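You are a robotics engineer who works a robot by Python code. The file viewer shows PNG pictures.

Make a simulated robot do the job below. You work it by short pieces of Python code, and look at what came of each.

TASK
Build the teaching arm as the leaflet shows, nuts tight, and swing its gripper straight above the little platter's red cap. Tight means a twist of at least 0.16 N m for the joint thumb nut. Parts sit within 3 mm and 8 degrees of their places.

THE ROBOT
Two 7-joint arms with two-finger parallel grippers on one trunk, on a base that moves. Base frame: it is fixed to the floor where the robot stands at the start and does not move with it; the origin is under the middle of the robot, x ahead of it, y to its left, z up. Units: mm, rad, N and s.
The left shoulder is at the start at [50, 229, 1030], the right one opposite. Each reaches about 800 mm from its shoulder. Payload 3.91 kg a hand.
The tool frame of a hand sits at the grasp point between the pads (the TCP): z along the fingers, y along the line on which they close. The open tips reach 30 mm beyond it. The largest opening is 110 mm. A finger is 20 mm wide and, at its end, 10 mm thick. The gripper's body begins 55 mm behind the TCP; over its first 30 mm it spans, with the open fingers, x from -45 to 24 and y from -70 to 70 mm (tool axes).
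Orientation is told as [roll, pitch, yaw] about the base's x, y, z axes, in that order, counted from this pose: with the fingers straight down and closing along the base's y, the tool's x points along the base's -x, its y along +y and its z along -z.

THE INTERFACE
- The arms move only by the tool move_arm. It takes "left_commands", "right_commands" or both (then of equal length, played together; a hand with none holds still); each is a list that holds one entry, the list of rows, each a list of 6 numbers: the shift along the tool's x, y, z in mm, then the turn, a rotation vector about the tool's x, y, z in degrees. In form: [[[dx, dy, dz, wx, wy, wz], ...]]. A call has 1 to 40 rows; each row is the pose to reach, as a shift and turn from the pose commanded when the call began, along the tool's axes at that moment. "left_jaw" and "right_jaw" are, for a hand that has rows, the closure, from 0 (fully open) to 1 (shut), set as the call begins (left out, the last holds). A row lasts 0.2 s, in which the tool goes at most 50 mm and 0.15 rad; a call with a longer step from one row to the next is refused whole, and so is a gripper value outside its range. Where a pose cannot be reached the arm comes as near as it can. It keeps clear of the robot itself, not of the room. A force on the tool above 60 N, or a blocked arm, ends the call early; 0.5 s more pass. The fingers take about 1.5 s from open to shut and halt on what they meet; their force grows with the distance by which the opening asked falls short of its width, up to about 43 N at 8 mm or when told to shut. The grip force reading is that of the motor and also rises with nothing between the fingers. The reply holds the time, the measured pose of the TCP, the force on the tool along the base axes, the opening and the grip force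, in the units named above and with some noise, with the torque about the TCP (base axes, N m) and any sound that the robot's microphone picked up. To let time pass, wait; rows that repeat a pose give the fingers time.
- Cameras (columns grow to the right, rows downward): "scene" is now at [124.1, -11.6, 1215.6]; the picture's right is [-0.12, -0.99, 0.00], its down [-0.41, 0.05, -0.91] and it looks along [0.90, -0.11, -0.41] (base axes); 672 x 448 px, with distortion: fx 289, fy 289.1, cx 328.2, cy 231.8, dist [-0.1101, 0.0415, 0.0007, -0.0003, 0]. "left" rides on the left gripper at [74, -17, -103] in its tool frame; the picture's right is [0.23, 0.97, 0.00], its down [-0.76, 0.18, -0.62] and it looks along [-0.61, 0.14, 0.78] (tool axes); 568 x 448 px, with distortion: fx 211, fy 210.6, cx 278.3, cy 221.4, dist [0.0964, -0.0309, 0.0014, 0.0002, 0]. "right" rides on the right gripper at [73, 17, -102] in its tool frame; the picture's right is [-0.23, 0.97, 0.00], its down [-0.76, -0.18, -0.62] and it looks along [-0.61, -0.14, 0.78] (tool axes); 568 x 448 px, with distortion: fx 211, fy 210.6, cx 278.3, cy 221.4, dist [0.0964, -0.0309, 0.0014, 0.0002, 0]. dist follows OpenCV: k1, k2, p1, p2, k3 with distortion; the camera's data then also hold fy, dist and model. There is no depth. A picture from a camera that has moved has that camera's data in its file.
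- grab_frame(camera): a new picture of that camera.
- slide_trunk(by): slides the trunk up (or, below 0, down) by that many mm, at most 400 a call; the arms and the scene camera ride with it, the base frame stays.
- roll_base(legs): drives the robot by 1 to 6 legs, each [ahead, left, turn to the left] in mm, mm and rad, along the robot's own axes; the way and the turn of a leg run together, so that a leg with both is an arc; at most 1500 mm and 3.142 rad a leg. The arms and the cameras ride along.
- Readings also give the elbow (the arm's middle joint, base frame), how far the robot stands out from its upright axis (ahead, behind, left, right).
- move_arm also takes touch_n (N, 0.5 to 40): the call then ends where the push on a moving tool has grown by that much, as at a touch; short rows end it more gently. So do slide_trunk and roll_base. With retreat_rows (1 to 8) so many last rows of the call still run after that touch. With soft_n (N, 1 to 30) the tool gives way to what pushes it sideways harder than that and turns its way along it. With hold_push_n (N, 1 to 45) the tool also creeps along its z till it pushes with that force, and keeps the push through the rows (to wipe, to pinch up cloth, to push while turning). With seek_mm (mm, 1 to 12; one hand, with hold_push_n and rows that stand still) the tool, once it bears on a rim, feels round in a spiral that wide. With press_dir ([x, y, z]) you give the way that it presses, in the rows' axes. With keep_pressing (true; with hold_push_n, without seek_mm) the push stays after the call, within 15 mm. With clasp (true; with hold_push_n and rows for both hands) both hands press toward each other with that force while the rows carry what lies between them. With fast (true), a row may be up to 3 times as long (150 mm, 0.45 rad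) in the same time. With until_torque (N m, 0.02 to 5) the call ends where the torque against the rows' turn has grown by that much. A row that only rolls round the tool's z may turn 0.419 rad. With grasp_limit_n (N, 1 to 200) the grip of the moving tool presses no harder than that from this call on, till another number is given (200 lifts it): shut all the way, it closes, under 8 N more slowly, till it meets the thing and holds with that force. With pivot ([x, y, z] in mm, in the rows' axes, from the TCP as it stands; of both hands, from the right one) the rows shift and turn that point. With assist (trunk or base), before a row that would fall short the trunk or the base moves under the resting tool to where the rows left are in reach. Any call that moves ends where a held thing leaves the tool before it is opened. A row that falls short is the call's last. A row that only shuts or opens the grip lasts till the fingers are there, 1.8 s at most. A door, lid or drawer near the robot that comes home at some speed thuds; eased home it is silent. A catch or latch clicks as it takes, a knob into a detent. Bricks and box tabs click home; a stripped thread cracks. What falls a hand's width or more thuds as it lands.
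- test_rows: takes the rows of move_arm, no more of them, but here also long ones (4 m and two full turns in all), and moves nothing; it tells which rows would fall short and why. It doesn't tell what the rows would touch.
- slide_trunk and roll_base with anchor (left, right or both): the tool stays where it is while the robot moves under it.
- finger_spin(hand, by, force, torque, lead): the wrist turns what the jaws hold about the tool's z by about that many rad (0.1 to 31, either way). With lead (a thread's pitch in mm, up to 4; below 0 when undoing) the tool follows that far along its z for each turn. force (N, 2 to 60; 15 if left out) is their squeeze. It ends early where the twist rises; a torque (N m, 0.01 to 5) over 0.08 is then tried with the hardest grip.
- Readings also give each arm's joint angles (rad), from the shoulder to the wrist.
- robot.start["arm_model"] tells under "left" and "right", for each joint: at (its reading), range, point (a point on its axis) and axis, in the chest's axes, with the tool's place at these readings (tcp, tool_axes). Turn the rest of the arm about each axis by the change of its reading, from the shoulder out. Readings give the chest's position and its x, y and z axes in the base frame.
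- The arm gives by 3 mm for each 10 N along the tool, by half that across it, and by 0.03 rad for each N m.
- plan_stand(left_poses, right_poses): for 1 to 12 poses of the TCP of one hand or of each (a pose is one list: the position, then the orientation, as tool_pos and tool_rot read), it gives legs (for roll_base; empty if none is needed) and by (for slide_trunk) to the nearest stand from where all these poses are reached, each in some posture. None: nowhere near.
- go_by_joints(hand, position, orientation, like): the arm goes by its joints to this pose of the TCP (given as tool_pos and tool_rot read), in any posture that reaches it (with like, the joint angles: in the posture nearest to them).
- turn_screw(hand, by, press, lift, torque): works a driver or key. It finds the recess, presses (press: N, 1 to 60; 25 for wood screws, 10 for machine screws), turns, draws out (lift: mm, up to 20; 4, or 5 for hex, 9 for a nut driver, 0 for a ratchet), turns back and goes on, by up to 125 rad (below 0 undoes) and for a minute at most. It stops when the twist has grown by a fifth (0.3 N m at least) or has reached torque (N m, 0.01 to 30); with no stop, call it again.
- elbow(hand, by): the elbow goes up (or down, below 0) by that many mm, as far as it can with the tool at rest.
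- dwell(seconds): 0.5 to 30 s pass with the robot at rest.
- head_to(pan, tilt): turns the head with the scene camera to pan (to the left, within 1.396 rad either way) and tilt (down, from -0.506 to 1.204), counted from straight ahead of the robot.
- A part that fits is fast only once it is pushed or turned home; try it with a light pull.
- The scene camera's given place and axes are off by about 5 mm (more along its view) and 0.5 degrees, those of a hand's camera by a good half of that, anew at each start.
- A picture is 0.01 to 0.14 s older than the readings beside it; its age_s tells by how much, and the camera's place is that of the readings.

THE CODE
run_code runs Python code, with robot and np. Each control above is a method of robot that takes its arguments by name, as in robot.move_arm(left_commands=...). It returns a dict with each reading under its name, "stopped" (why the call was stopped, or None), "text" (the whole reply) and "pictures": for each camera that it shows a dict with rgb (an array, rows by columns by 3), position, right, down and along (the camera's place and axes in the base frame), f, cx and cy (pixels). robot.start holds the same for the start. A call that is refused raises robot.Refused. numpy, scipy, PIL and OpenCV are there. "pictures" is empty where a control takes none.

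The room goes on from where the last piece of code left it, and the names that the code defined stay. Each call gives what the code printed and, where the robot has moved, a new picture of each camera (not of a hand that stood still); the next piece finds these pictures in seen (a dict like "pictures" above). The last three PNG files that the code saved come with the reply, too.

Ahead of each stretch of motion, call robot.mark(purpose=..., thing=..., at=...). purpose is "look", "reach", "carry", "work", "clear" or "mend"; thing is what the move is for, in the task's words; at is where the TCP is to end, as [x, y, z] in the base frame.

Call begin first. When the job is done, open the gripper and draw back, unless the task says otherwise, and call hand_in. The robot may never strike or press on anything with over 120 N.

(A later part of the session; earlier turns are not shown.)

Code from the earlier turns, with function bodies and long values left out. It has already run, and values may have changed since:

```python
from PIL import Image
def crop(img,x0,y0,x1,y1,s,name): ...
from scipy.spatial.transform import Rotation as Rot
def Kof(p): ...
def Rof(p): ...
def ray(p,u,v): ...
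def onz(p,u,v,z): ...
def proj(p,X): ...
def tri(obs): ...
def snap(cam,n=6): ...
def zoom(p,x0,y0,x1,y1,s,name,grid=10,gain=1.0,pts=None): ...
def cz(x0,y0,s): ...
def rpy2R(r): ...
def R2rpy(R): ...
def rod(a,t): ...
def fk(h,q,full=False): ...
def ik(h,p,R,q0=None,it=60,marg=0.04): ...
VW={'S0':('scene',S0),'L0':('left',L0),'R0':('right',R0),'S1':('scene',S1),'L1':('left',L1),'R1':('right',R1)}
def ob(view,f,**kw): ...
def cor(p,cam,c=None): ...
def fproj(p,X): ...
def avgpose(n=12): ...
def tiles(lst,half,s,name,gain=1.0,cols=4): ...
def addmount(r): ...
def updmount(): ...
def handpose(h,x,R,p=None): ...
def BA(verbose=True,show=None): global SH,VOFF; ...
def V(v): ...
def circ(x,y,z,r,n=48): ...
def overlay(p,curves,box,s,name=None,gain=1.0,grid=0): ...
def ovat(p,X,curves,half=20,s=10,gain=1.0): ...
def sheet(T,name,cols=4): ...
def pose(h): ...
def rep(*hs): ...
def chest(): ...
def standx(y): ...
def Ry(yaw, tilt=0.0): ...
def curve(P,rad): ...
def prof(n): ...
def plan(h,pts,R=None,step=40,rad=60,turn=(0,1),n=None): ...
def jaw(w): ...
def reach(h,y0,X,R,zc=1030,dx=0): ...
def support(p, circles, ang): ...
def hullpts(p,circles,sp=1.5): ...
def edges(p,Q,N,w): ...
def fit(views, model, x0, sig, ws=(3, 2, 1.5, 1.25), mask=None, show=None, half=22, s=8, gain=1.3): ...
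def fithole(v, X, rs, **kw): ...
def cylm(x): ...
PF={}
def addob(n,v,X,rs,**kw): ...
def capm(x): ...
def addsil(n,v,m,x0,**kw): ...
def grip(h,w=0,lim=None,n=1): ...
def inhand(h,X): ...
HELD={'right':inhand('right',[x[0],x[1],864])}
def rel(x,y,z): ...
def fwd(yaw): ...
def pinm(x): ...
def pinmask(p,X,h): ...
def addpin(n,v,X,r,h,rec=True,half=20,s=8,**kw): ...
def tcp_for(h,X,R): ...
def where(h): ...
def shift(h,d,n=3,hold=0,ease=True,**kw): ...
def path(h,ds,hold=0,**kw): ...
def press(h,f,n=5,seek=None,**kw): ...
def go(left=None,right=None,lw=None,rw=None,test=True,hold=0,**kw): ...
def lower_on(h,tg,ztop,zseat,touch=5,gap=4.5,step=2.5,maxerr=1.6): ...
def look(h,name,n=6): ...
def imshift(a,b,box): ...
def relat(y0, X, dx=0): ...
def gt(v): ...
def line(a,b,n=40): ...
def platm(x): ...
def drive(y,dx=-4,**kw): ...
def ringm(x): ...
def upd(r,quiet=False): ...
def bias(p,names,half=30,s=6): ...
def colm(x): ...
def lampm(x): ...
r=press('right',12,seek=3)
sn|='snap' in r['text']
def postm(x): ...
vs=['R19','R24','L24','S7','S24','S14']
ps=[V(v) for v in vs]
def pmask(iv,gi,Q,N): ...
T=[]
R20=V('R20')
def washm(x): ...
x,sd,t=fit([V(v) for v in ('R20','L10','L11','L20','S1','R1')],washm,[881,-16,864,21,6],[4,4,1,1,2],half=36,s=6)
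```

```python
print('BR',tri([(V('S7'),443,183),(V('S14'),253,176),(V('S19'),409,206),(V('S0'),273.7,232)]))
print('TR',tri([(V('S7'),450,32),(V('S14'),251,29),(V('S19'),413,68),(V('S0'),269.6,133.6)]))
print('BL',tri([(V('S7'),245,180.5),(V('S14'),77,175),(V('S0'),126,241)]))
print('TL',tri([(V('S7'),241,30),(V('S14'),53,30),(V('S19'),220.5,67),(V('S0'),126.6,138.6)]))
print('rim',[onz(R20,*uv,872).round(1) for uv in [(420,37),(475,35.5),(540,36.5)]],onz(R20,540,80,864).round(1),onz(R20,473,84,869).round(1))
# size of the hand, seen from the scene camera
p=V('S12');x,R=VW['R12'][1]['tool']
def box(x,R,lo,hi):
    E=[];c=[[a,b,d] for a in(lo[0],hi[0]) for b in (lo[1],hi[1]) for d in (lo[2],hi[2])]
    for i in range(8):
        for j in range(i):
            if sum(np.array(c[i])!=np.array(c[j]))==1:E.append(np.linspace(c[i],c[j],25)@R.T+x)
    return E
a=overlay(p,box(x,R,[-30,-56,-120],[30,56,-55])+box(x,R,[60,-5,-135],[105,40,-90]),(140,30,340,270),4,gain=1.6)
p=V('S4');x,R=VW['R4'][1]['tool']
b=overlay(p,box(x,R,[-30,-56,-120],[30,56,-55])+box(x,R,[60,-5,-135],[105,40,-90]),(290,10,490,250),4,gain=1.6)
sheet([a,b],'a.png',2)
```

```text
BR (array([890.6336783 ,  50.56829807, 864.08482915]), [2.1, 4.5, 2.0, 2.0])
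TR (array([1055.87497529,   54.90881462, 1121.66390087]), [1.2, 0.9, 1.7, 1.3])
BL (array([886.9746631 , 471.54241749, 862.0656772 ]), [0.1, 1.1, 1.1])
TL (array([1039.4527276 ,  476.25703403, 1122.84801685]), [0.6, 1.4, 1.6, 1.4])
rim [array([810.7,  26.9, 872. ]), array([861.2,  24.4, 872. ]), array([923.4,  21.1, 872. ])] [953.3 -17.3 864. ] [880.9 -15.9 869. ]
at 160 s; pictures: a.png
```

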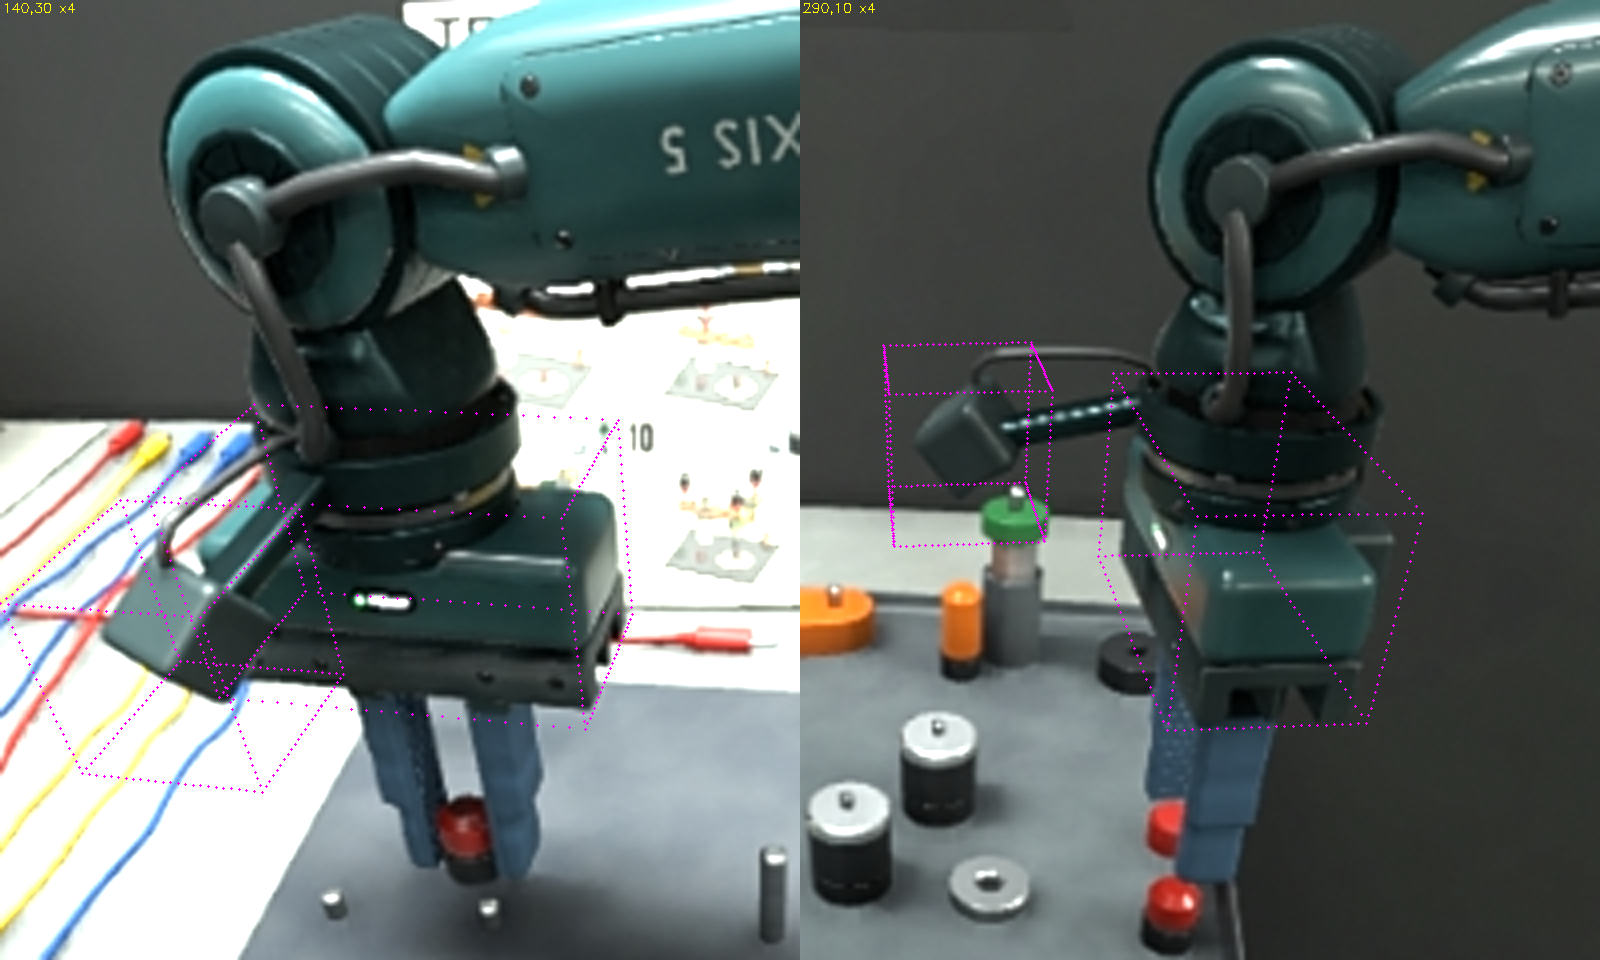

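```python
robot.mark(purpose='clear',thing='red cap',at=[655,279,1010])
grip('right',37);HELD['right']=None
x,R=pose('right');Rl=Ry(-0.05);p=tcp_for('left',[762.2,405.2,1022],Rl)
robot.mark(purpose='carry',thing='column (the right hand reaches for the brass washer)',at=(p-[0,0,153]).round().tolist())
go(right=dict(pts=[x+[0,0,85],[800,20,1010],[881.3,-16.3,935]],R=Ry(-1.1),turn=(0.2,0.9)),left=dict(pts=[p+[0,0,22],p],R=Rl,delay=6,step=30),rw=55)
R25=look('right','R25');L25=look('left','L25');S25=look('scene','S25');gt('L25')
def postfit(p,zlo,zhi,X=(762.2,405.2),r=5.9,half=45,s=6):
    a=fproj(p,[X[0],X[1],zlo])[0];b=fproj(p,[X[0],X[1],zhi])[0];d=(b-a)/np.linalg.norm(b-a)
    m=lambda x:[[(x[0],x[1],zlo,x[2]),(x[0],x[1],zhi,x[2])]]
    x,sd,t=fit([p],m,[*X,r],[4,4,.15],mask=lambda iv,gi,Q,N:(N@d<0.4),half=half,s=s);print('post',x.round(1),sd.round(2));return x,t[0]
xq,t1=postfit(L25,869,940)
T=[t1]+bias(L25,['red','green'],half=45,s=6)
xw,sd,t=fit([R25],washm,[881.3,-16.3,863.5,21,6],[4,4,.05,.3,.3],half=45,s=6);print('washer',xw.round(1),sd.round(1));sheet(T+t,'a.png',4)
```

```text
R [655.0, 280.5, 937.2] [-0.005, 0.001, -0.198] F [-0.3, 0.4, -0.5] T [0.0, 0.02, -0.02] w 36.5 g 0.1 q [1.84, 0.0, -1.79, 1.49, -1.28, 1.39, -1.56] t 160.7
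L [765.3, 406.8, 1107.8] [0.001, 0.001, -0.053] F [-0.6, -0.4, -2.3] T [-0.02, -0.02, -0.02] w 43.3 g 43.3 q [2.14, 0.6, -1.83, 1.33, -1.14, 1.74, -2.43] t 164.4
R [882.3, -15.9, 932.9] [0.001, -0.001, -1.1] F [0.4, 0.4, 0.2] T [0.0, 0.01, -0.01] w 54.8 g 0.1 q [1.68, 0.19, -1.86, 0.48, -1.28, 1.54, -1.82] t 164.4
    left part at [ 763.1  407.  1019.3]
L25 given-tool [-0.8 -0.6  1.2] [-1.7 -0.8 -0.4]
post [762.  405.1   5.9] [0.43 0.19 0.12]
  red [0.1 0.5] [0.3 0.2]
  green [0.5 0.7] [0.1 0.1]
washer [881.2 -18.1 863.5  20.4   5.6] [0.1 0.1 0.  0.1 0.3]
at 164 s; pictures: scene, right, left
```

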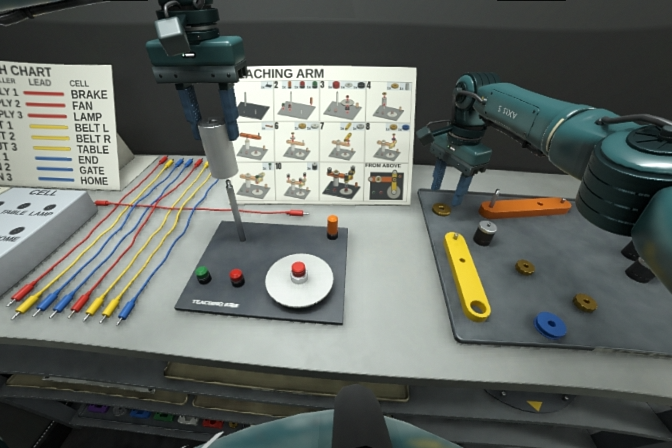

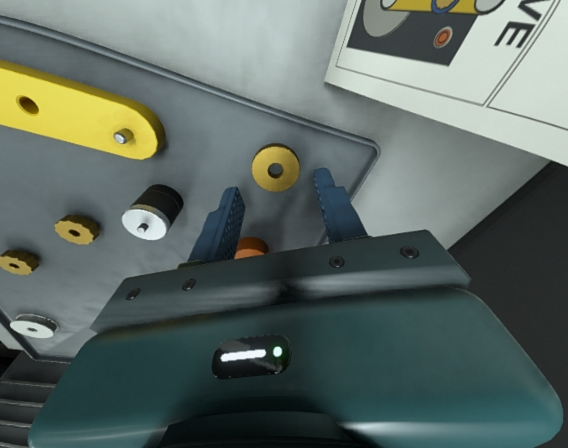

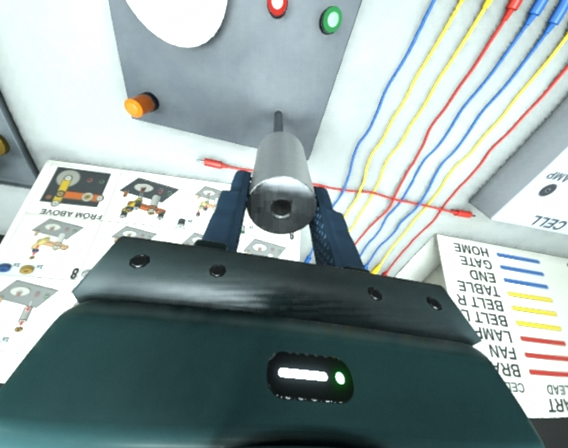

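```python
r=lower_on('left',[762.1,405.3],1004,984,touch=6,step=3.5)
```

```text
L [763.7, 402.9, 1099.6] [0.002, -0.001, -0.051] F [0.2, -0.4, -3.8] T [0.02, 0.01, 0.04] w 43.3 g 42.8 q [2.12, 0.6, -1.84, 1.36, -1.14, 1.72, -2.42] t 165.4
   part at [ 761.7  403.2 1011.1]
err [0.4 2.1 0. ]
L [763.7, 406.1, 1068.7] [0.0, -0.005, -0.051] F [2.3, -0.4, -3.5] T [-0.06, -0.19, 0.02] w 43.3 g 42.8 q [2.1, 0.63, -1.87, 1.43, -1.16, 1.65, -2.4] t 167.8
   part at [762.1 406.2 980.2]
at 168 s; pictures: scene, left
```

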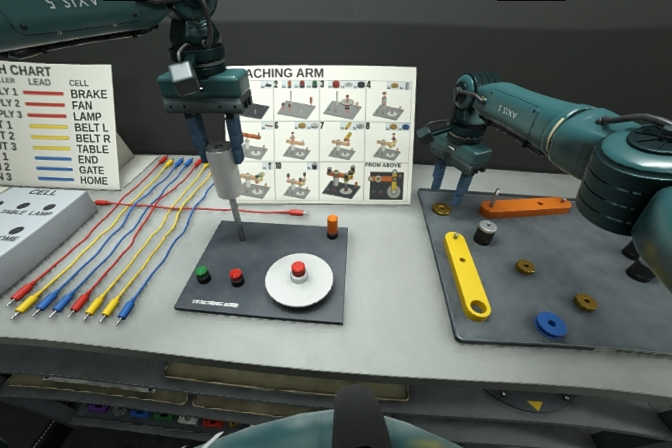

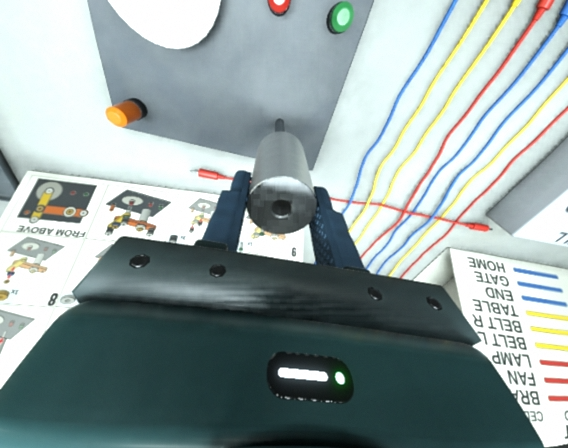

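```python
w=where('left')
r=path('left',[[0.3,0,-z] for z in np.arange(5,w[2]-869+6,5)],touch_n=7,soft_n=3)
```

```text
!! stopped in row 23 (left hand): the force on the tool changed by as much as was asked; the commanded pose now lies on the row's line, as far along as the tool got []
L [763.5, 404.5, 957.1] [0.002, -0.002, -0.052] F [-0.1, 0.6, -2.0] T [-0.02, 0.03, -0.01] w 43.3 g 43.0 q [1.92, 0.68, -1.92, 1.54, -1.3, 1.46, -2.34] t 173.1
   part at [761.6 404.8 868.6]
at 173 s; pictures: scene, left
```

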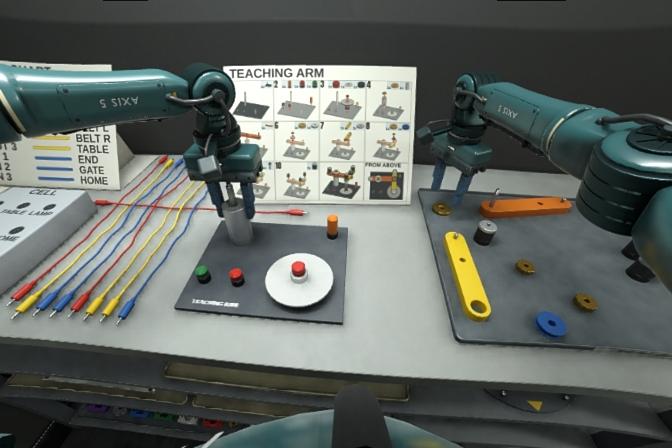

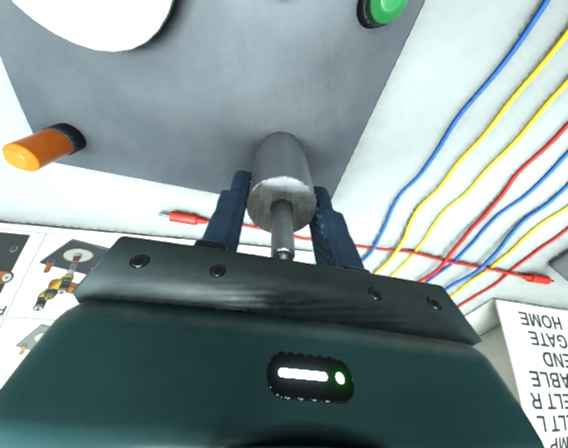

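```python
robot.mark(purpose='clear',thing='column',at=rel(370,360,1090).round().tolist())
grip('left',60);HELD['left']=None
x,R=pose('left')
robot.mark(purpose='reach',thing='brass washer (the left hand clears the post)',at=[881,-18,894])
err=pose('right')[0]-[881.3,-16.3,935];print('hover err',err)
go(left=dict(pts=[x+[0,0,135],rel(370,360,1090)],R=Ry(-0.05),rad=45),right=dict(pts=[np.array([xw[0],xw[1],899.5])+0.85*err],step=15))
R26=look('right','R26')
xw,sd,t=fit([R26],washm,xw,[4,4,.05,.3,.3],half=45,s=6);print('washer',xw.round(1),sd.round(1),inhand('right',[xw[0],xw[1],863.5]).round(1));sheet(t,'a.png',1)
```

```text
L [763.6, 404.4, 957.2] [0.002, -0.002, -0.052] F [0.1, -0.4, -0.4] T [0.02, -0.02, 0.0] w 60.2 g 0.0 q [1.92, 0.68, -1.92, 1.54, -1.3, 1.46, -2.34] t 173.6
hover err [ 0.9  0.4 -2.1]
L [630.2, 563.3, 1090.4] [0.0, -0.004, -0.052] F [0.2, 0.2, 0.4] T [-0.02, -0.07, 0.01] w 60.2 g 0.0 q [2.31, 1.25, -1.83, 1.88, -1.21, 1.92, -2.48] t 176.2
R [882.0, -16.8, 897.9] [0.001, -0.001, -1.1] F [0.9, -0.2, 0.6] T [0.0, -0.01, -0.02] w 54.8 g 0.1 q [1.62, 0.2, -1.87, 0.49, -1.29, 1.48, -1.82] t 176.2
washer [881.2 -19.  863.5  20.5   5.3] [0.1 0.2 0.  0.1 0.3] [-1.6 -1.7 34.4]
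at 176 s; pictures: scene, right, left, a.png
```

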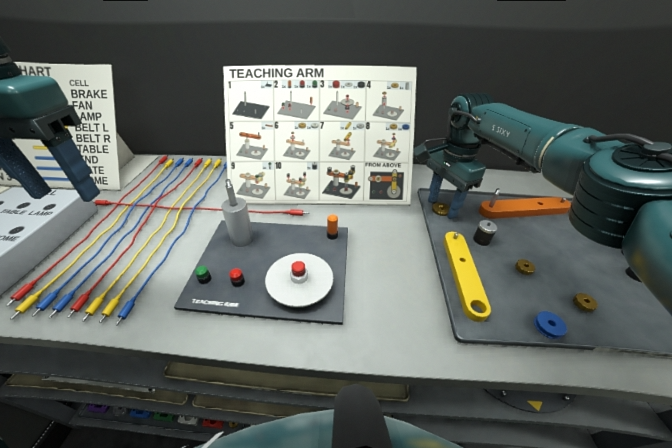

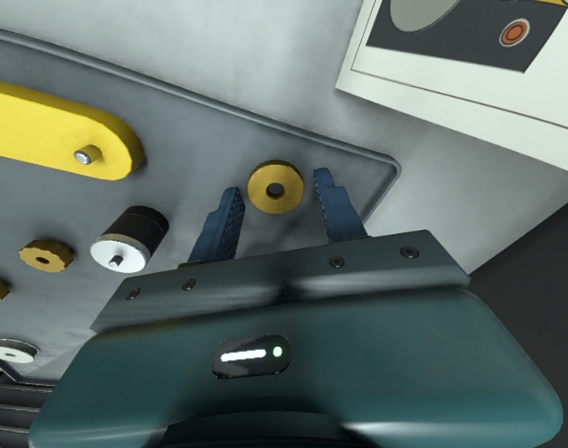

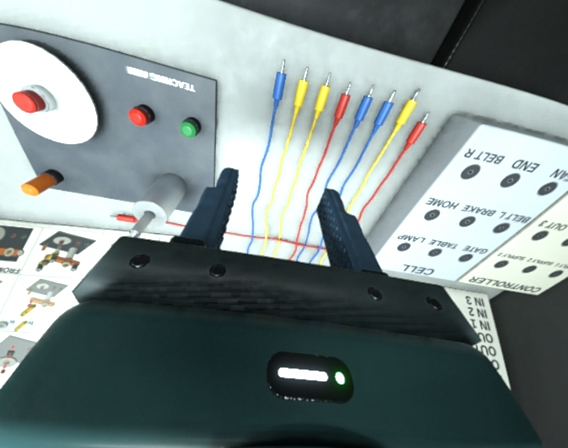

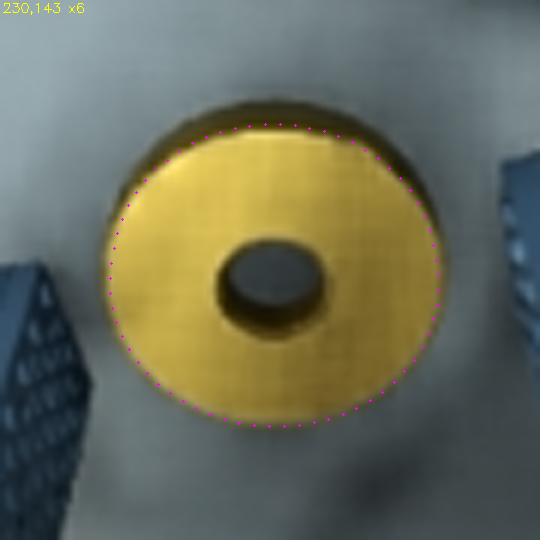

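```python
def topm(rs): return lambda x:[[(x[0],x[1],x[2],r)] for r in x[3:]]
xw,sd,t=fit([R26],topm(0),[881.2,-17,869.5,20.7,6.8],[4,4,.05,.3,.3],half=45,s=6);print('washer',xw.round(1),inhand('right',xw[:3]).round(1))
d=np.r_[xw[:2]-pose('right')[0][:2],0]*0.7
r=path('right',[d+[0,0,-z] for z in np.arange(1,9,1.0)],touch_n=2.5)
```

```text
washer [880.8 -17.5 869.5  20.7   7. ] [-0.1 -1.4 28.4]
!! stopped in row 7 (right hand): the force on the tool changed by as much as was asked; the commanded pose now lies on the row's line, as far along as the tool got []
R [881.6, -18.1, 893.3] [0.001, -0.001, -1.1] F [-0.1, 0.6, -0.1] T [-0.01, 0.02, 0.0] w 54.8 g 0.0 q [1.62, 0.2, -1.87, 0.5, -1.3, 1.47, -1.81] t 178.0
at 178 s; pictures: scene, right
```

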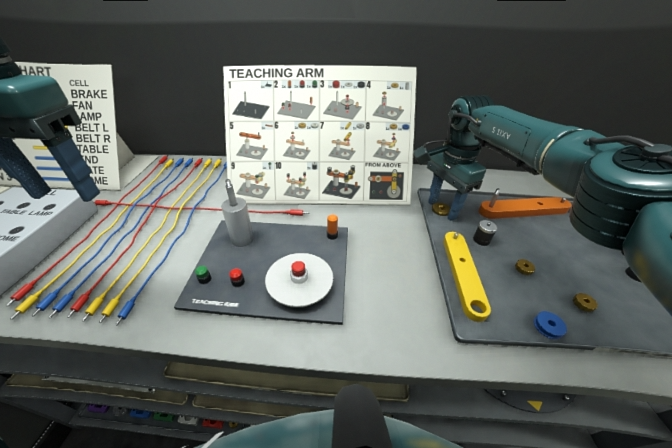

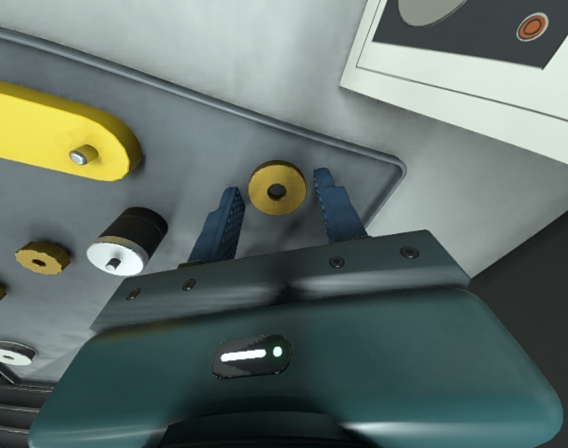

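```python
upd(robot.move_arm(right_commands=[[[0,0,-0.4,0,0,0]]*7],right_jaw=1.0,grasp_limit_n=30));rep('right')
R27=look('right','R27')
xw,sd,t=fit([R27],topm(0),[881,-18,869.2,20.7,7],[4,4,.05,.3,.3],half=45,s=6);print('washer',xw.round(1));sheet(t,'a.png',1)
HELD['right']=inhand('right',[xw[0],xw[1],863.2]);print(HELD)
```

```text
R [881.4, -19.8, 893.5] [0.001, -0.001, -1.1] F [-0.4, -0.1, -0.3] T [-0.01, -0.01, 0.0] w 41.0 g 26.8 q [1.62, 0.2, -1.87, 0.5, -1.3, 1.48, -1.82] t 179.9
washer [880.1 -18.3 869.2  20.7   7.1]
{'right': array([ 1.96991038, -0.45743423, 30.29760295]), 'left': None}
at 180 s; pictures: scene, right, a.png
```

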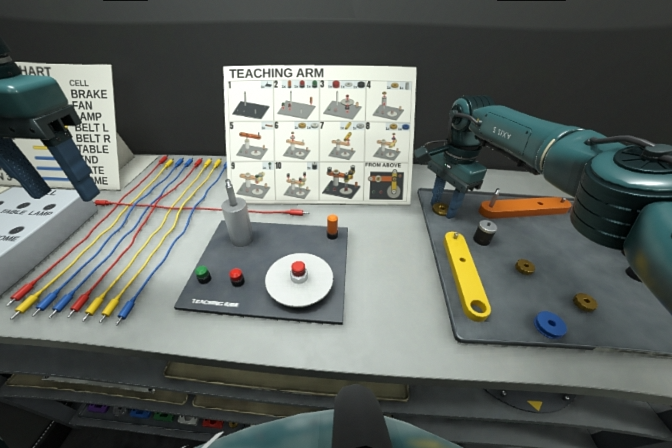

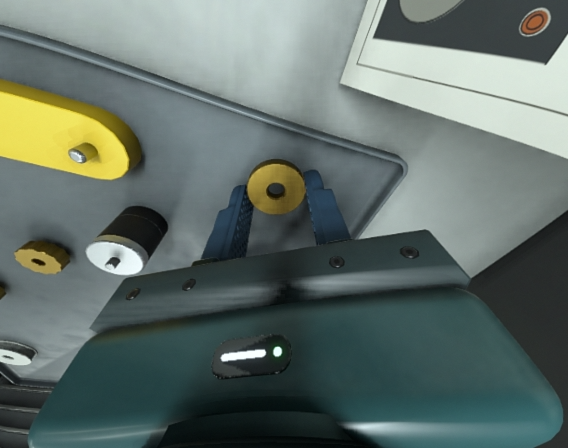

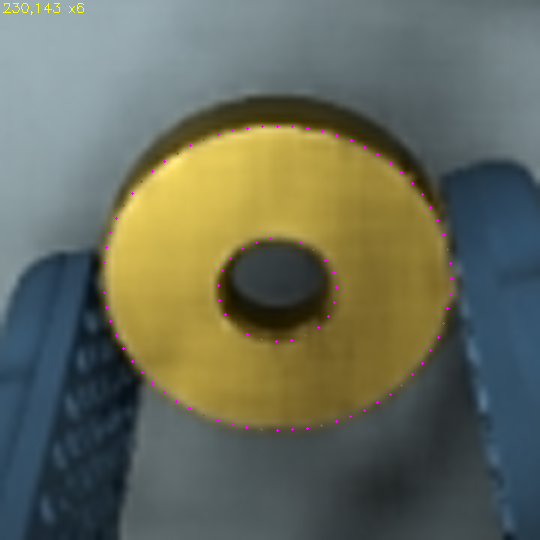

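```python
Rr=Ry(-0.25);p=tcp_for('right',[762.1,405.3,1052],Rr)
robot.mark(purpose='carry',thing='brass washer',at=(p-[0,0,99]).round().tolist())
xr,_=pose('right')
go(right=dict(pts=[xr+[-15,0,110],relat(350,p,-4)],R=Rr,turn=(0.2,1)))
drive(350)
print(where('right'))
R28=look('right','R28');S28=look('scene','S28');gt('R28')
c=where('right');w=[circ(*(c+[0,0,6]),20.7),circ(762.1,405.3,1004,3),circ(762.1,405.3,992,6),circ(762.1,405.3,952.7,22)]
ovat(R28,[762,405,1010],w,half=50,s=8).shape
Image.fromarray(ovat(R28,[762,405,1010],w,half=55,s=8)).save('a.png')
```

```text
R [756.6, 277.8, 1082.0] [-0.002, 0.003, -0.25] F [0.3, 0.7, -1.1] T [-0.01, 0.01, 0.01] w 41.0 g 27.5 q [1.97, -0.2, -1.67, 0.74, -1.17, 1.74, -1.99] t 183.1
    right part at [ 754.5  277.8 1051.7]
base [246.8, 352.8, 1097.8] [0.9988, -0.0483, -0.0001]
[ 759.56002661  408.15349421 1052.21051521]
R28 given-tool [-0.6  1.4 -1. ] [ 0.3 -0.7 -0.7]
at 185 s; pictures: scene, right, left, a.png
```

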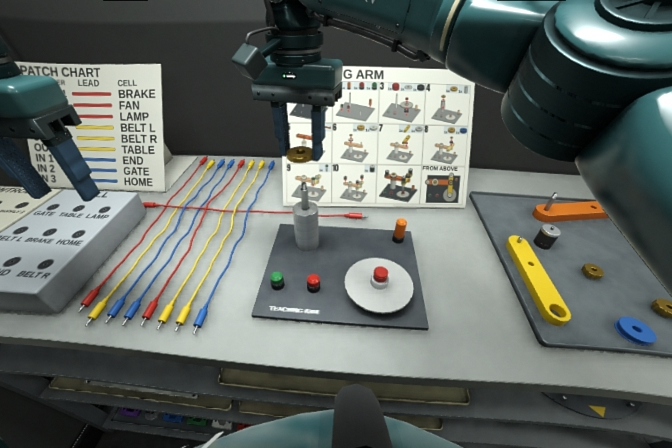

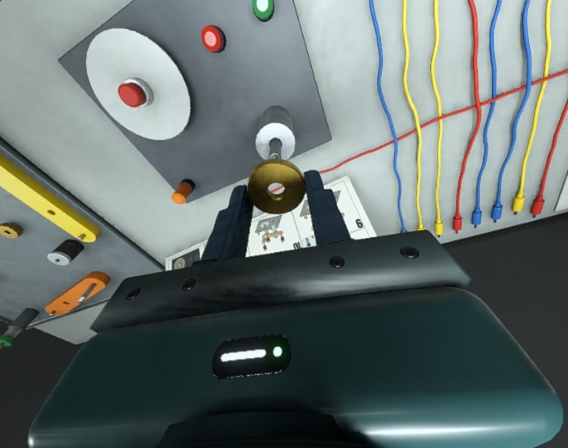

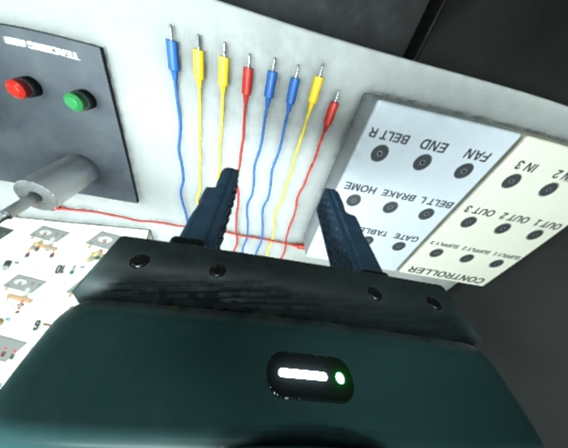

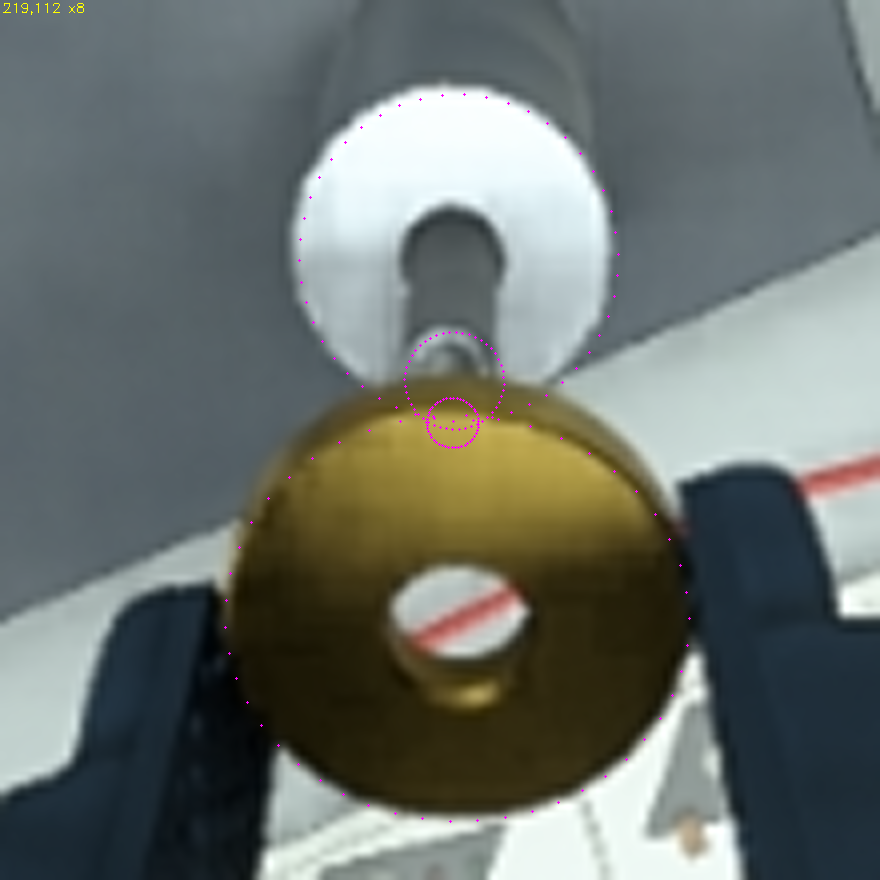

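```python
def coltop(p,z=952.7,r=21.6):
    c=fproj(p,[762.1,405.3,z])[0];b=fproj(p,[762.1,405.3,z+40])[0];d=(b-c)/np.linalg.norm(b-c)
    x,sd,t=fit([p],topm(0),[762.1,405.3,z,r],[4,4,.05,.3],mask=lambda iv,gi,Q,N:(N@d<0.6),half=45,s=6);print('column top',x.round(1),sd.round(2));return x,t[0]
xq,t=coltop(R28)
r=lower_on('right',xq,1004,952.7,touch=4,step=4)
```

```text
column top [760.7 405.  952.7  21.8] [0.18 0.14 0.05 0.12]
R [763.3, 405.0, 1037.8] [-0.002, 0.003, -0.252] F [0.6, 0.1, -1.4] T [0.0, 0.01, 0.02] w 41.0 g 26.8 q [1.9, -0.15, -1.7, 0.86, -1.21, 1.66, -1.93] t 186.2
   part at [ 761.2  405.  1007.5]
err [-0.5  0.   0. ]
!! stopped in row 7 (right hand): the force on the tool changed by as much as was asked; the commanded pose now lies on the row's line, as far along as the tool got []
R [763.0, 404.3, 1019.0] [0.003, -0.005, -0.255] F [2.4, 0.9, -1.2] T [0.0, -0.11, 0.01] w 41.0 g 26.9 q [1.88, -0.13, -1.71, 0.91, -1.23, 1.62, -1.91] t 188.2
   part at [761.1 404.4 988.7]
at 188 s; pictures: scene, right
```

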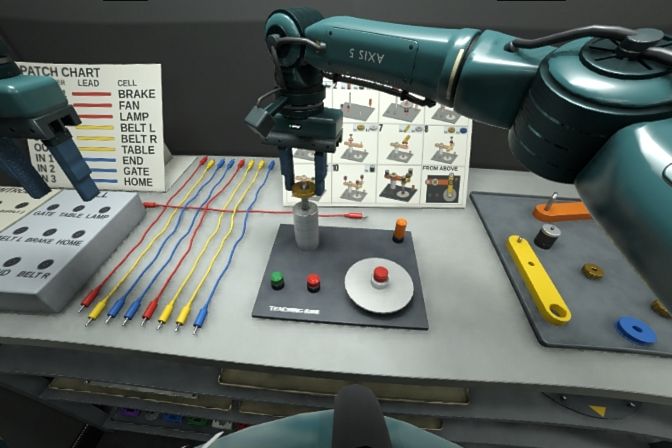

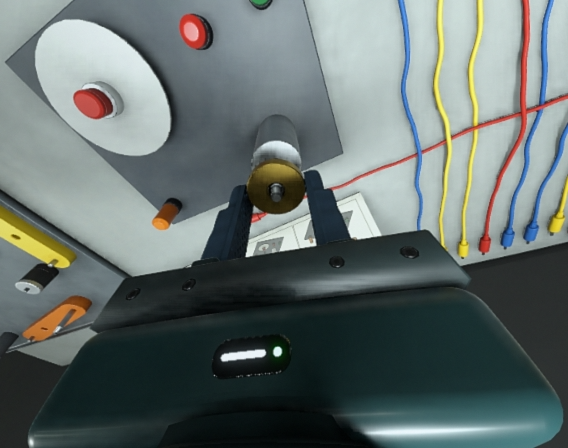

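```python
w=where('right')
r=path('right',[[0.6,0.2,-1]]+[[0.6,0.2,-z] for z in np.arange(4,w[2]-952+6,4)],touch_n=7,soft_n=2)
```

```text
!! stopped in row 11 (right hand): the force on the tool changed by as much as was asked; the commanded pose now lies on the row's line, as far along as the tool got []
R [765.0, 404.1, 985.6] [0.003, -0.003, -0.255] F [0.3, -0.4, -0.1] T [-0.02, -0.01, -0.01] w 41.0 g 26.8 q [1.82, -0.12, -1.73, 0.96, -1.26, 1.56, -1.88] t 191.0
   part at [763.1 404.2 955.3]
at 191 s; pictures: scene, right
```

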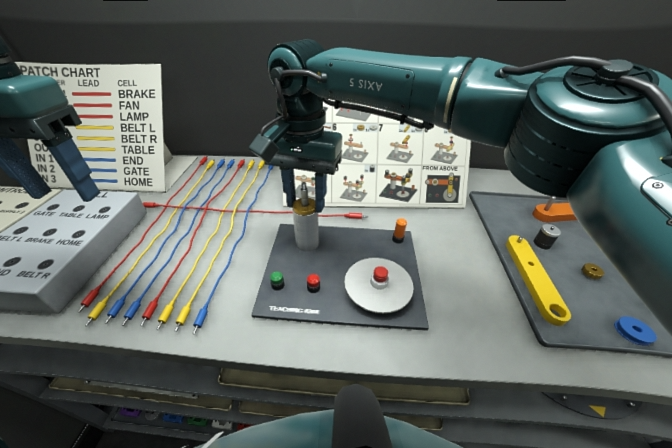

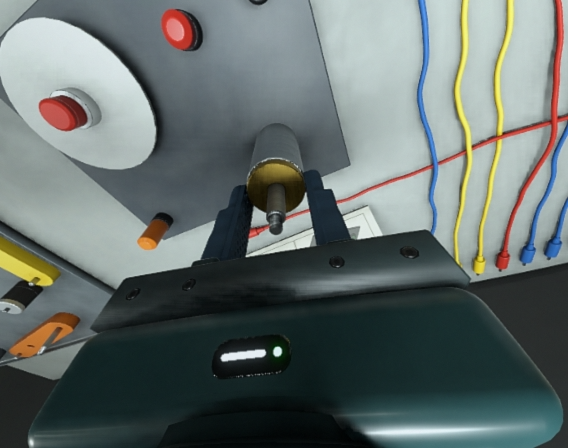

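```python
def barm(x):
    # hole x,y, direction, length to the long end's centre, to the short end's centre, half width, z0, thickness, hole radius
    X,Y,a,l1,l2,r,z0,h,rh=x;d=np.array([np.cos(a),np.sin(a)]);A=np.array([X,Y])+l1*d;B=np.array([X,Y])-l2*d
    return [[(*P,z,rr) for P in (A,B) for z,rr in ((z0,r),(z0+h-.6,r),(z0+h,r-.6))],[(X,Y,z0+h,rh)]]
vs=['S14','S2','L5','L7','L6','S19']
xo,sd,t=fit([V(v) for v in vs],barm,[896,-254,1.712,128,59,17,863.5,18,6.5],[3,3,.03,4,4,2,1,2,1],half=90,s=3,gain=1.0);print('orange',xo.round(3),sd.round(2));sheet(t,'a.png',3);PF['orange']=xo
vs=['R20','L1','R1','S14','S7','L22']
def yelm(x):
    g=barm(x[:9]);return g+[[(x[0]+x[9]*np.cos(x[2]),x[1]+x[9]*np.sin(x[2]),x[6]+x[7],x[10])]]
xy,sd,t=fit([V(v) for v in vs],yelm,[714.5,-9.1,np.pi-0.05,100,58,17,863.5,14,4.7,100,12],[3,3,.03,4,4,2,1,2,1,3,1],half=100,s=2.7,gain=1.0);print('yellow',xy.round(3),sd.round(2));sheet(t,'b.png',3);PF['yellow']=xy
```

```text
Traceback (most recent call last):
  File "code79", line 7, in <module>
    xo,sd,t=fit([V(v) for v in vs],barm,[896,-254,1.712,128,59,17,863.5,18,6.5],[3,3,.03,4,4,2,1,2,1],half=90,s=3,gain=1.0);print('orange',xo.round(3),sd.round(2));sheet(t,'a.png',3);PF['orange']=xo
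            ~~~^^^^^^^^^^^^^^^^^^^^^^^^^^^^^^^^^^^^^^^^^^^^^^^^^^^^^^^^^^^^^^^^^^^^^^^^^^^^^^^^^^^^^^^^^^^^^^^^^^^^^^^^^^^^
  File "code20", line 43, in fit
    c=overlay(p,[],(u-half,v-half,u+half,v+half),s,gain=gain)
  File "code17", line 7, in overlay
    c=np.clip(cv2.resize(pad[y0+P:y1+P,x0+P:x1+P],None,fx=s,fy=s,interpolation=cv2.INTER_CUBIC)*gain,0,255).astype(np.uint8).copy()
              ~~~~~~~~~~^^^^^^^^^^^^^^^^^^^^^^^^^^^^^^^^^^^^^^^^^^^^^^^^^^^^^^^^^^^^^^^^^^^^^^^
cv2.error: OpenCV(4.12.0) /io/opencv/modules/imgproc/src/resize.cpp:4208: error: (-215:Assertion failed) !ssize.empty() in function 'resize'
at 191 s; pictures: none, as the robot has not moved
```

```python
vs=['S14','S2','L5','S1','S19','L2']
xo,sd,t=fit([V(v) for v in vs],barm,[896,-254,1.712,128,59,17,863.5,18,6.5],[3,3,.03,4,4,2,1,2,1],half=80,s=3,gain=1.0);print('orange',xo.round(3),sd.round(2));sheet(t,'a.png',3);PF['orange']=xo
vs=['R20','L1','R1','S14','S7','L22']
def yelm(x):
    g=barm(x[:9]);return g+[[(x[0]+x[9]*np.cos(x[2]),x[1]+x[9]*np.sin(x[2]),x[6]+x[7],x[10])]]
xy,sd,t=fit([V(v) for v in vs],yelm,[714.5,-9.1,np.pi-0.05,100,58,17,863.5,14,4.7,100,12],[3,3,.03,4,4,2,1,2,1,3,1],half=100,s=3,gain=1.0);print('yellow',xy.round(3),sd.round(2));sheet(t,'b.png',3);PF['yellow']=xy
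```

```text
orange [ 897.2   -253.867    1.72   128.682   59.211   21.954  863.045   18.247
    5.498] [0.33 0.33 0.   0.55 0.64 0.32 0.32 0.38 0.24]
yellow [713.063  -8.944   3.091  98.813  57.753  18.939 865.114  14.247   5.116
  99.167  12.096] [0.19 0.08 0.   0.3  0.33 0.13 0.21 0.28 0.12 0.22 0.08]
at 191 s; pictures: a.png, b.png
```

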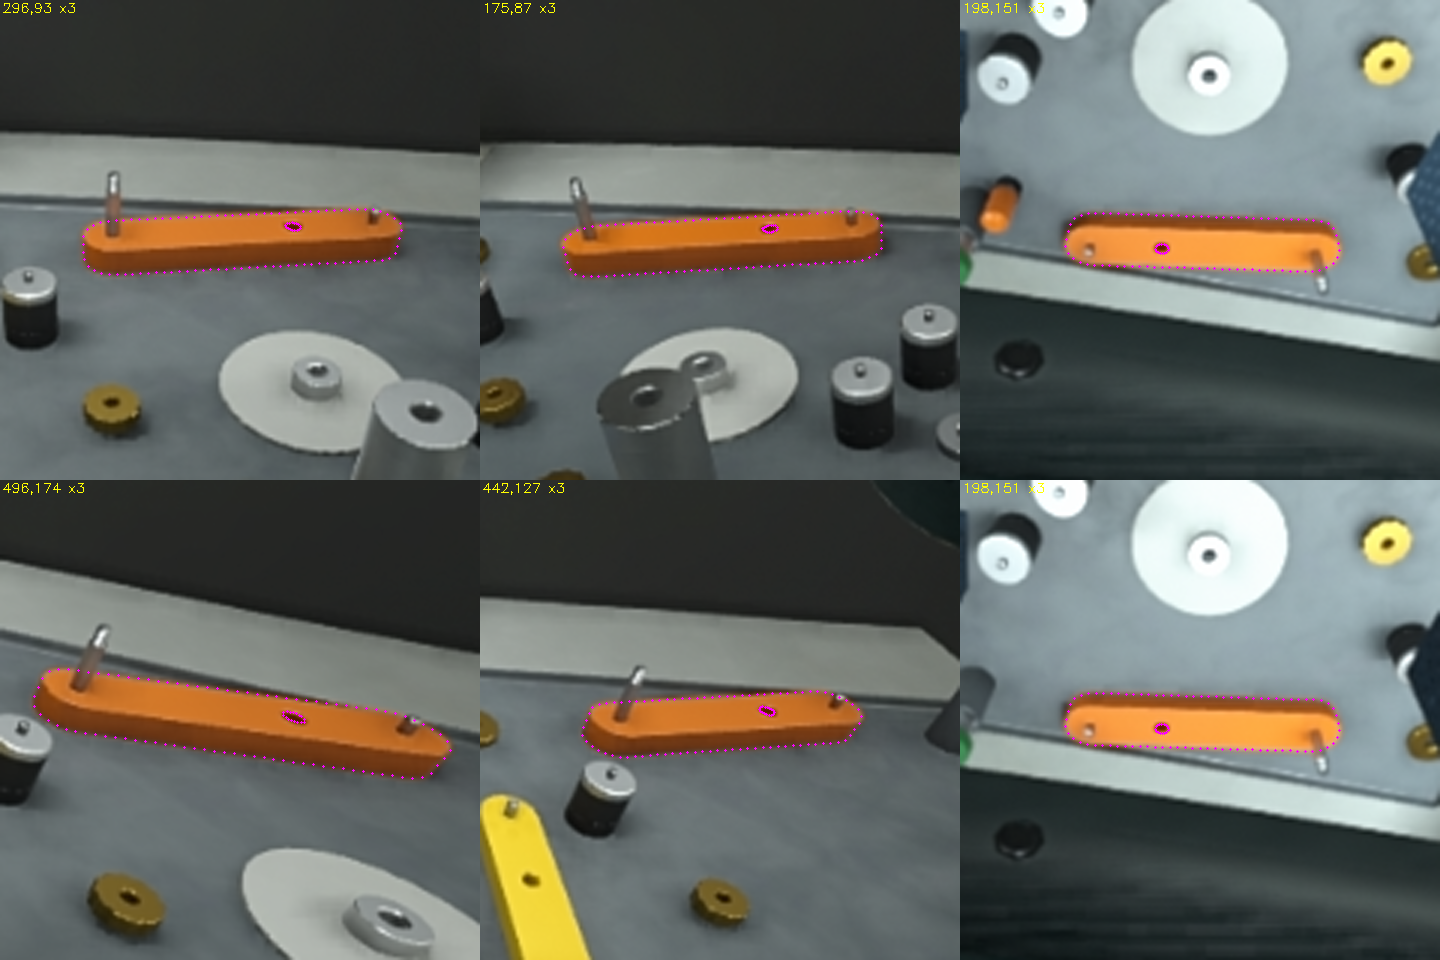

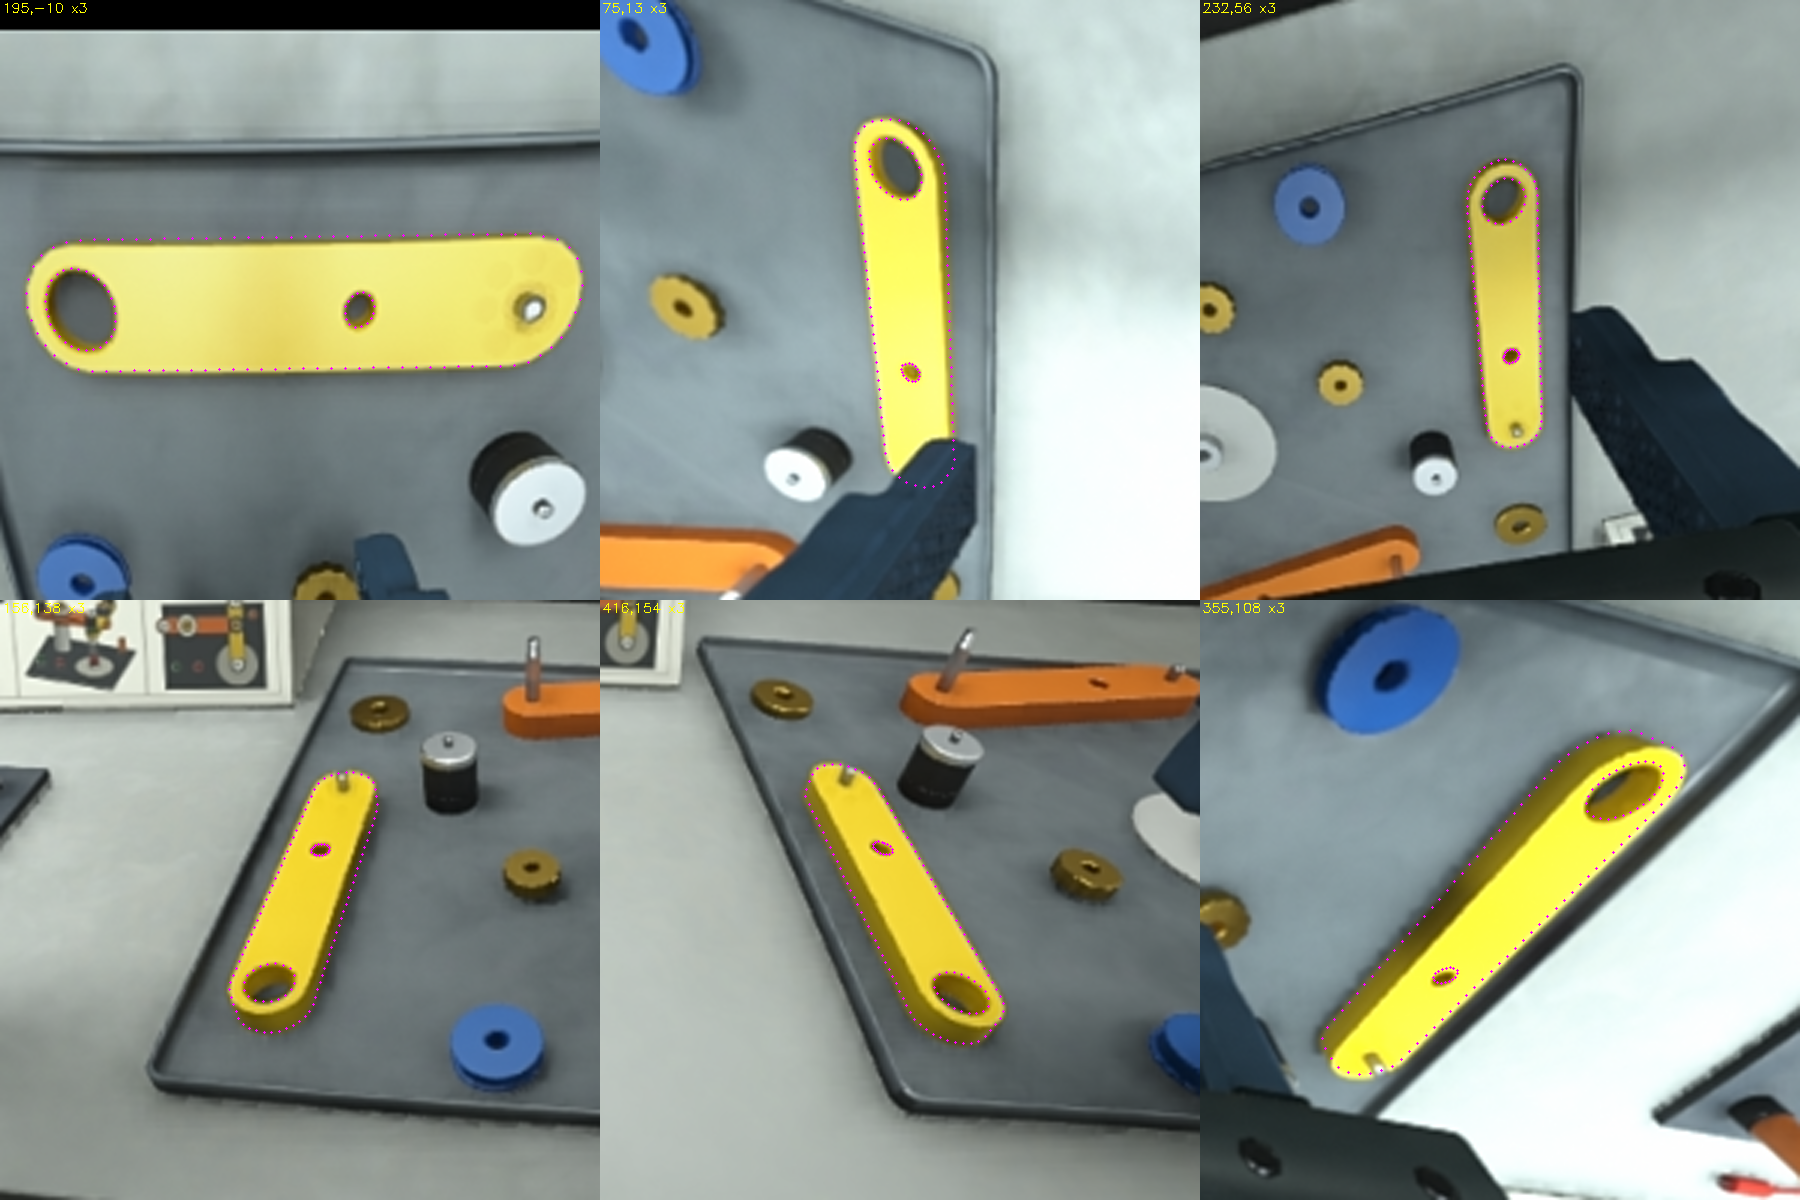

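```python
a=PF['orange'][2];dbar=fwd(a)
RO=Rot.from_rotvec(-0.12*dbar).as_matrix()@Ry(a);print(RO[:,2],RO[:,0])
GO=np.array([PF['orange'][0],PF['orange'][1],869.3])+18*dbar-30*RO[:,2]
print(GO,reach('right',10,GO,RO,1098,-4),reach('right',10,GO-45*RO[:,2],RO,1098,-4))
robot.mark(purpose='clear',thing='brass washer',at=[765,404,1060])
grip('right',56);HELD['right']=None
robot.mark(purpose='reach',thing='orange link',at=GO.round().tolist())
x,R=pose('right')
go(right=dict(pts=[x+[0,0,95],rel(470,-230,1040)],R=Ry(-2.6),turn=(0.15,1),rad=35))
drive(10)
go(right=dict(pts=[GO-100*RO[:,2]+[-25,0,0],GO-45*RO[:,2]],R=RO,turn=(0,.9)),rw=60)
R29=look('right','R29');S29=look('scene','S29');gt('R29')
```

```text
[ 0.11838918  0.01774866 -0.99280864] [ 1.48261094e-01 -9.88948253e-01  6.60137101e-18]
[ 890.97967682 -236.59879911  899.08425908] (np.float64(204.5), [1.98, 0.42, -2.53, 1.68, -2.16, 0.57, -2.96]) (np.float64(214.8), [2.08, 0.42, -2.53, 1.75, -2.1, 0.61, -2.96])
R [764.9, 404.2, 985.5] [0.002, -0.002, -0.256] F [-0.5, 0.2, -0.9] T [-0.01, -0.01, 0.01] w 56.0 g 0.1 q [1.82, -0.12, -1.73, 0.96, -1.26, 1.56, -1.88] t 191.5
R [705.8, 97.3, 1039.5] [-0.004, 0.003, -2.597] F [0.0, 0.3, 0.0] T [0.01, 0.02, -0.04] w 56.0 g 0.0 q [2.19, 0.78, -2.02, 1.67, -1.14, 1.54, 0.2] t 196.3
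base [232.6, 11.8, 1099.7] [0.9989, -0.0477, 0.0]
R [884.1, -236.7, 942.6] [-0.117, 0.0, 1.725] F [0.1, -0.2, 0.1] T [-0.01, -0.02, -0.02] w 60.3 g 0.0 q [1.8, 0.25, -2.17, 0.63, -1.01, 1.33, 1.66] t 204.0
R29 given-tool [ 1.2 -2.4  0.4] [-1.3 -1.5 -3.4]
at 204 s; pictures: scene, right, left
```

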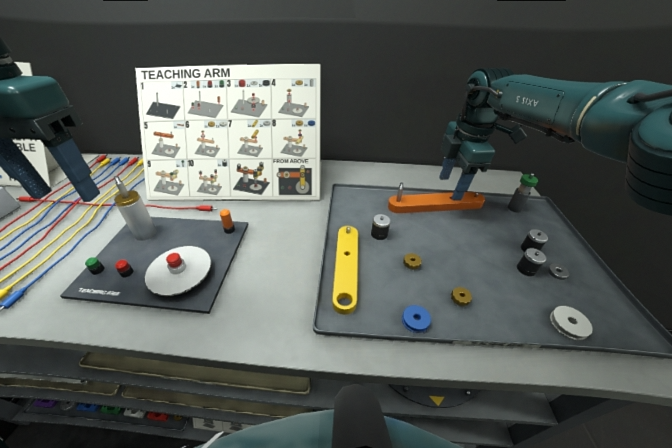

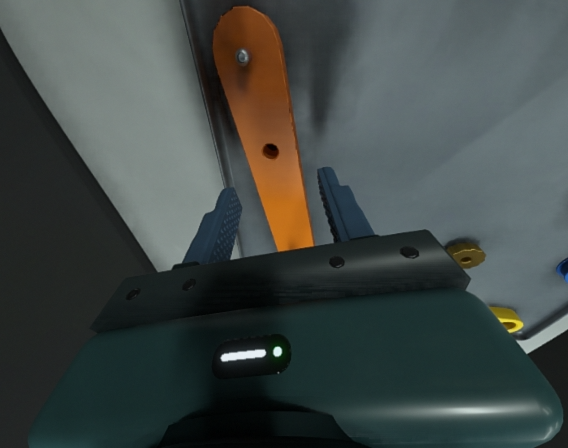

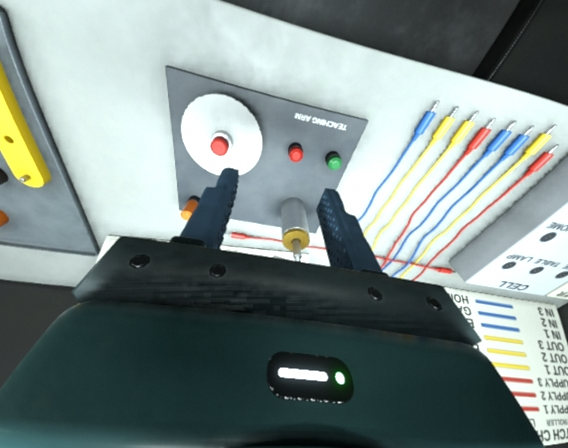

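```python
vm=lambda iv,gi,Q,N:(Q[:,1]<240)
xo,sd,t=fit([R29],barm,PF['orange']*[1,1,1,1,1,1,1,1,0]+[0,0,0,0,0,0,0,0,6.8],[4,4,.03,.1,1.5,1,.05,.3,.5],ws=(4,3,2,1.5,1.25),mask=vm,half=130,s=4,gain=1.2);print(xo.round(3),sd.round(2));sheet(t,'a.png',1)
```

```text
[ 895.912 -252.463    1.717  128.682   59.786   20.746  863.044   18.167
    6.266] [0.09 0.19 0.   0.1  0.26 0.15 0.05 0.3  0.12]
at 204 s; pictures: a.png
```

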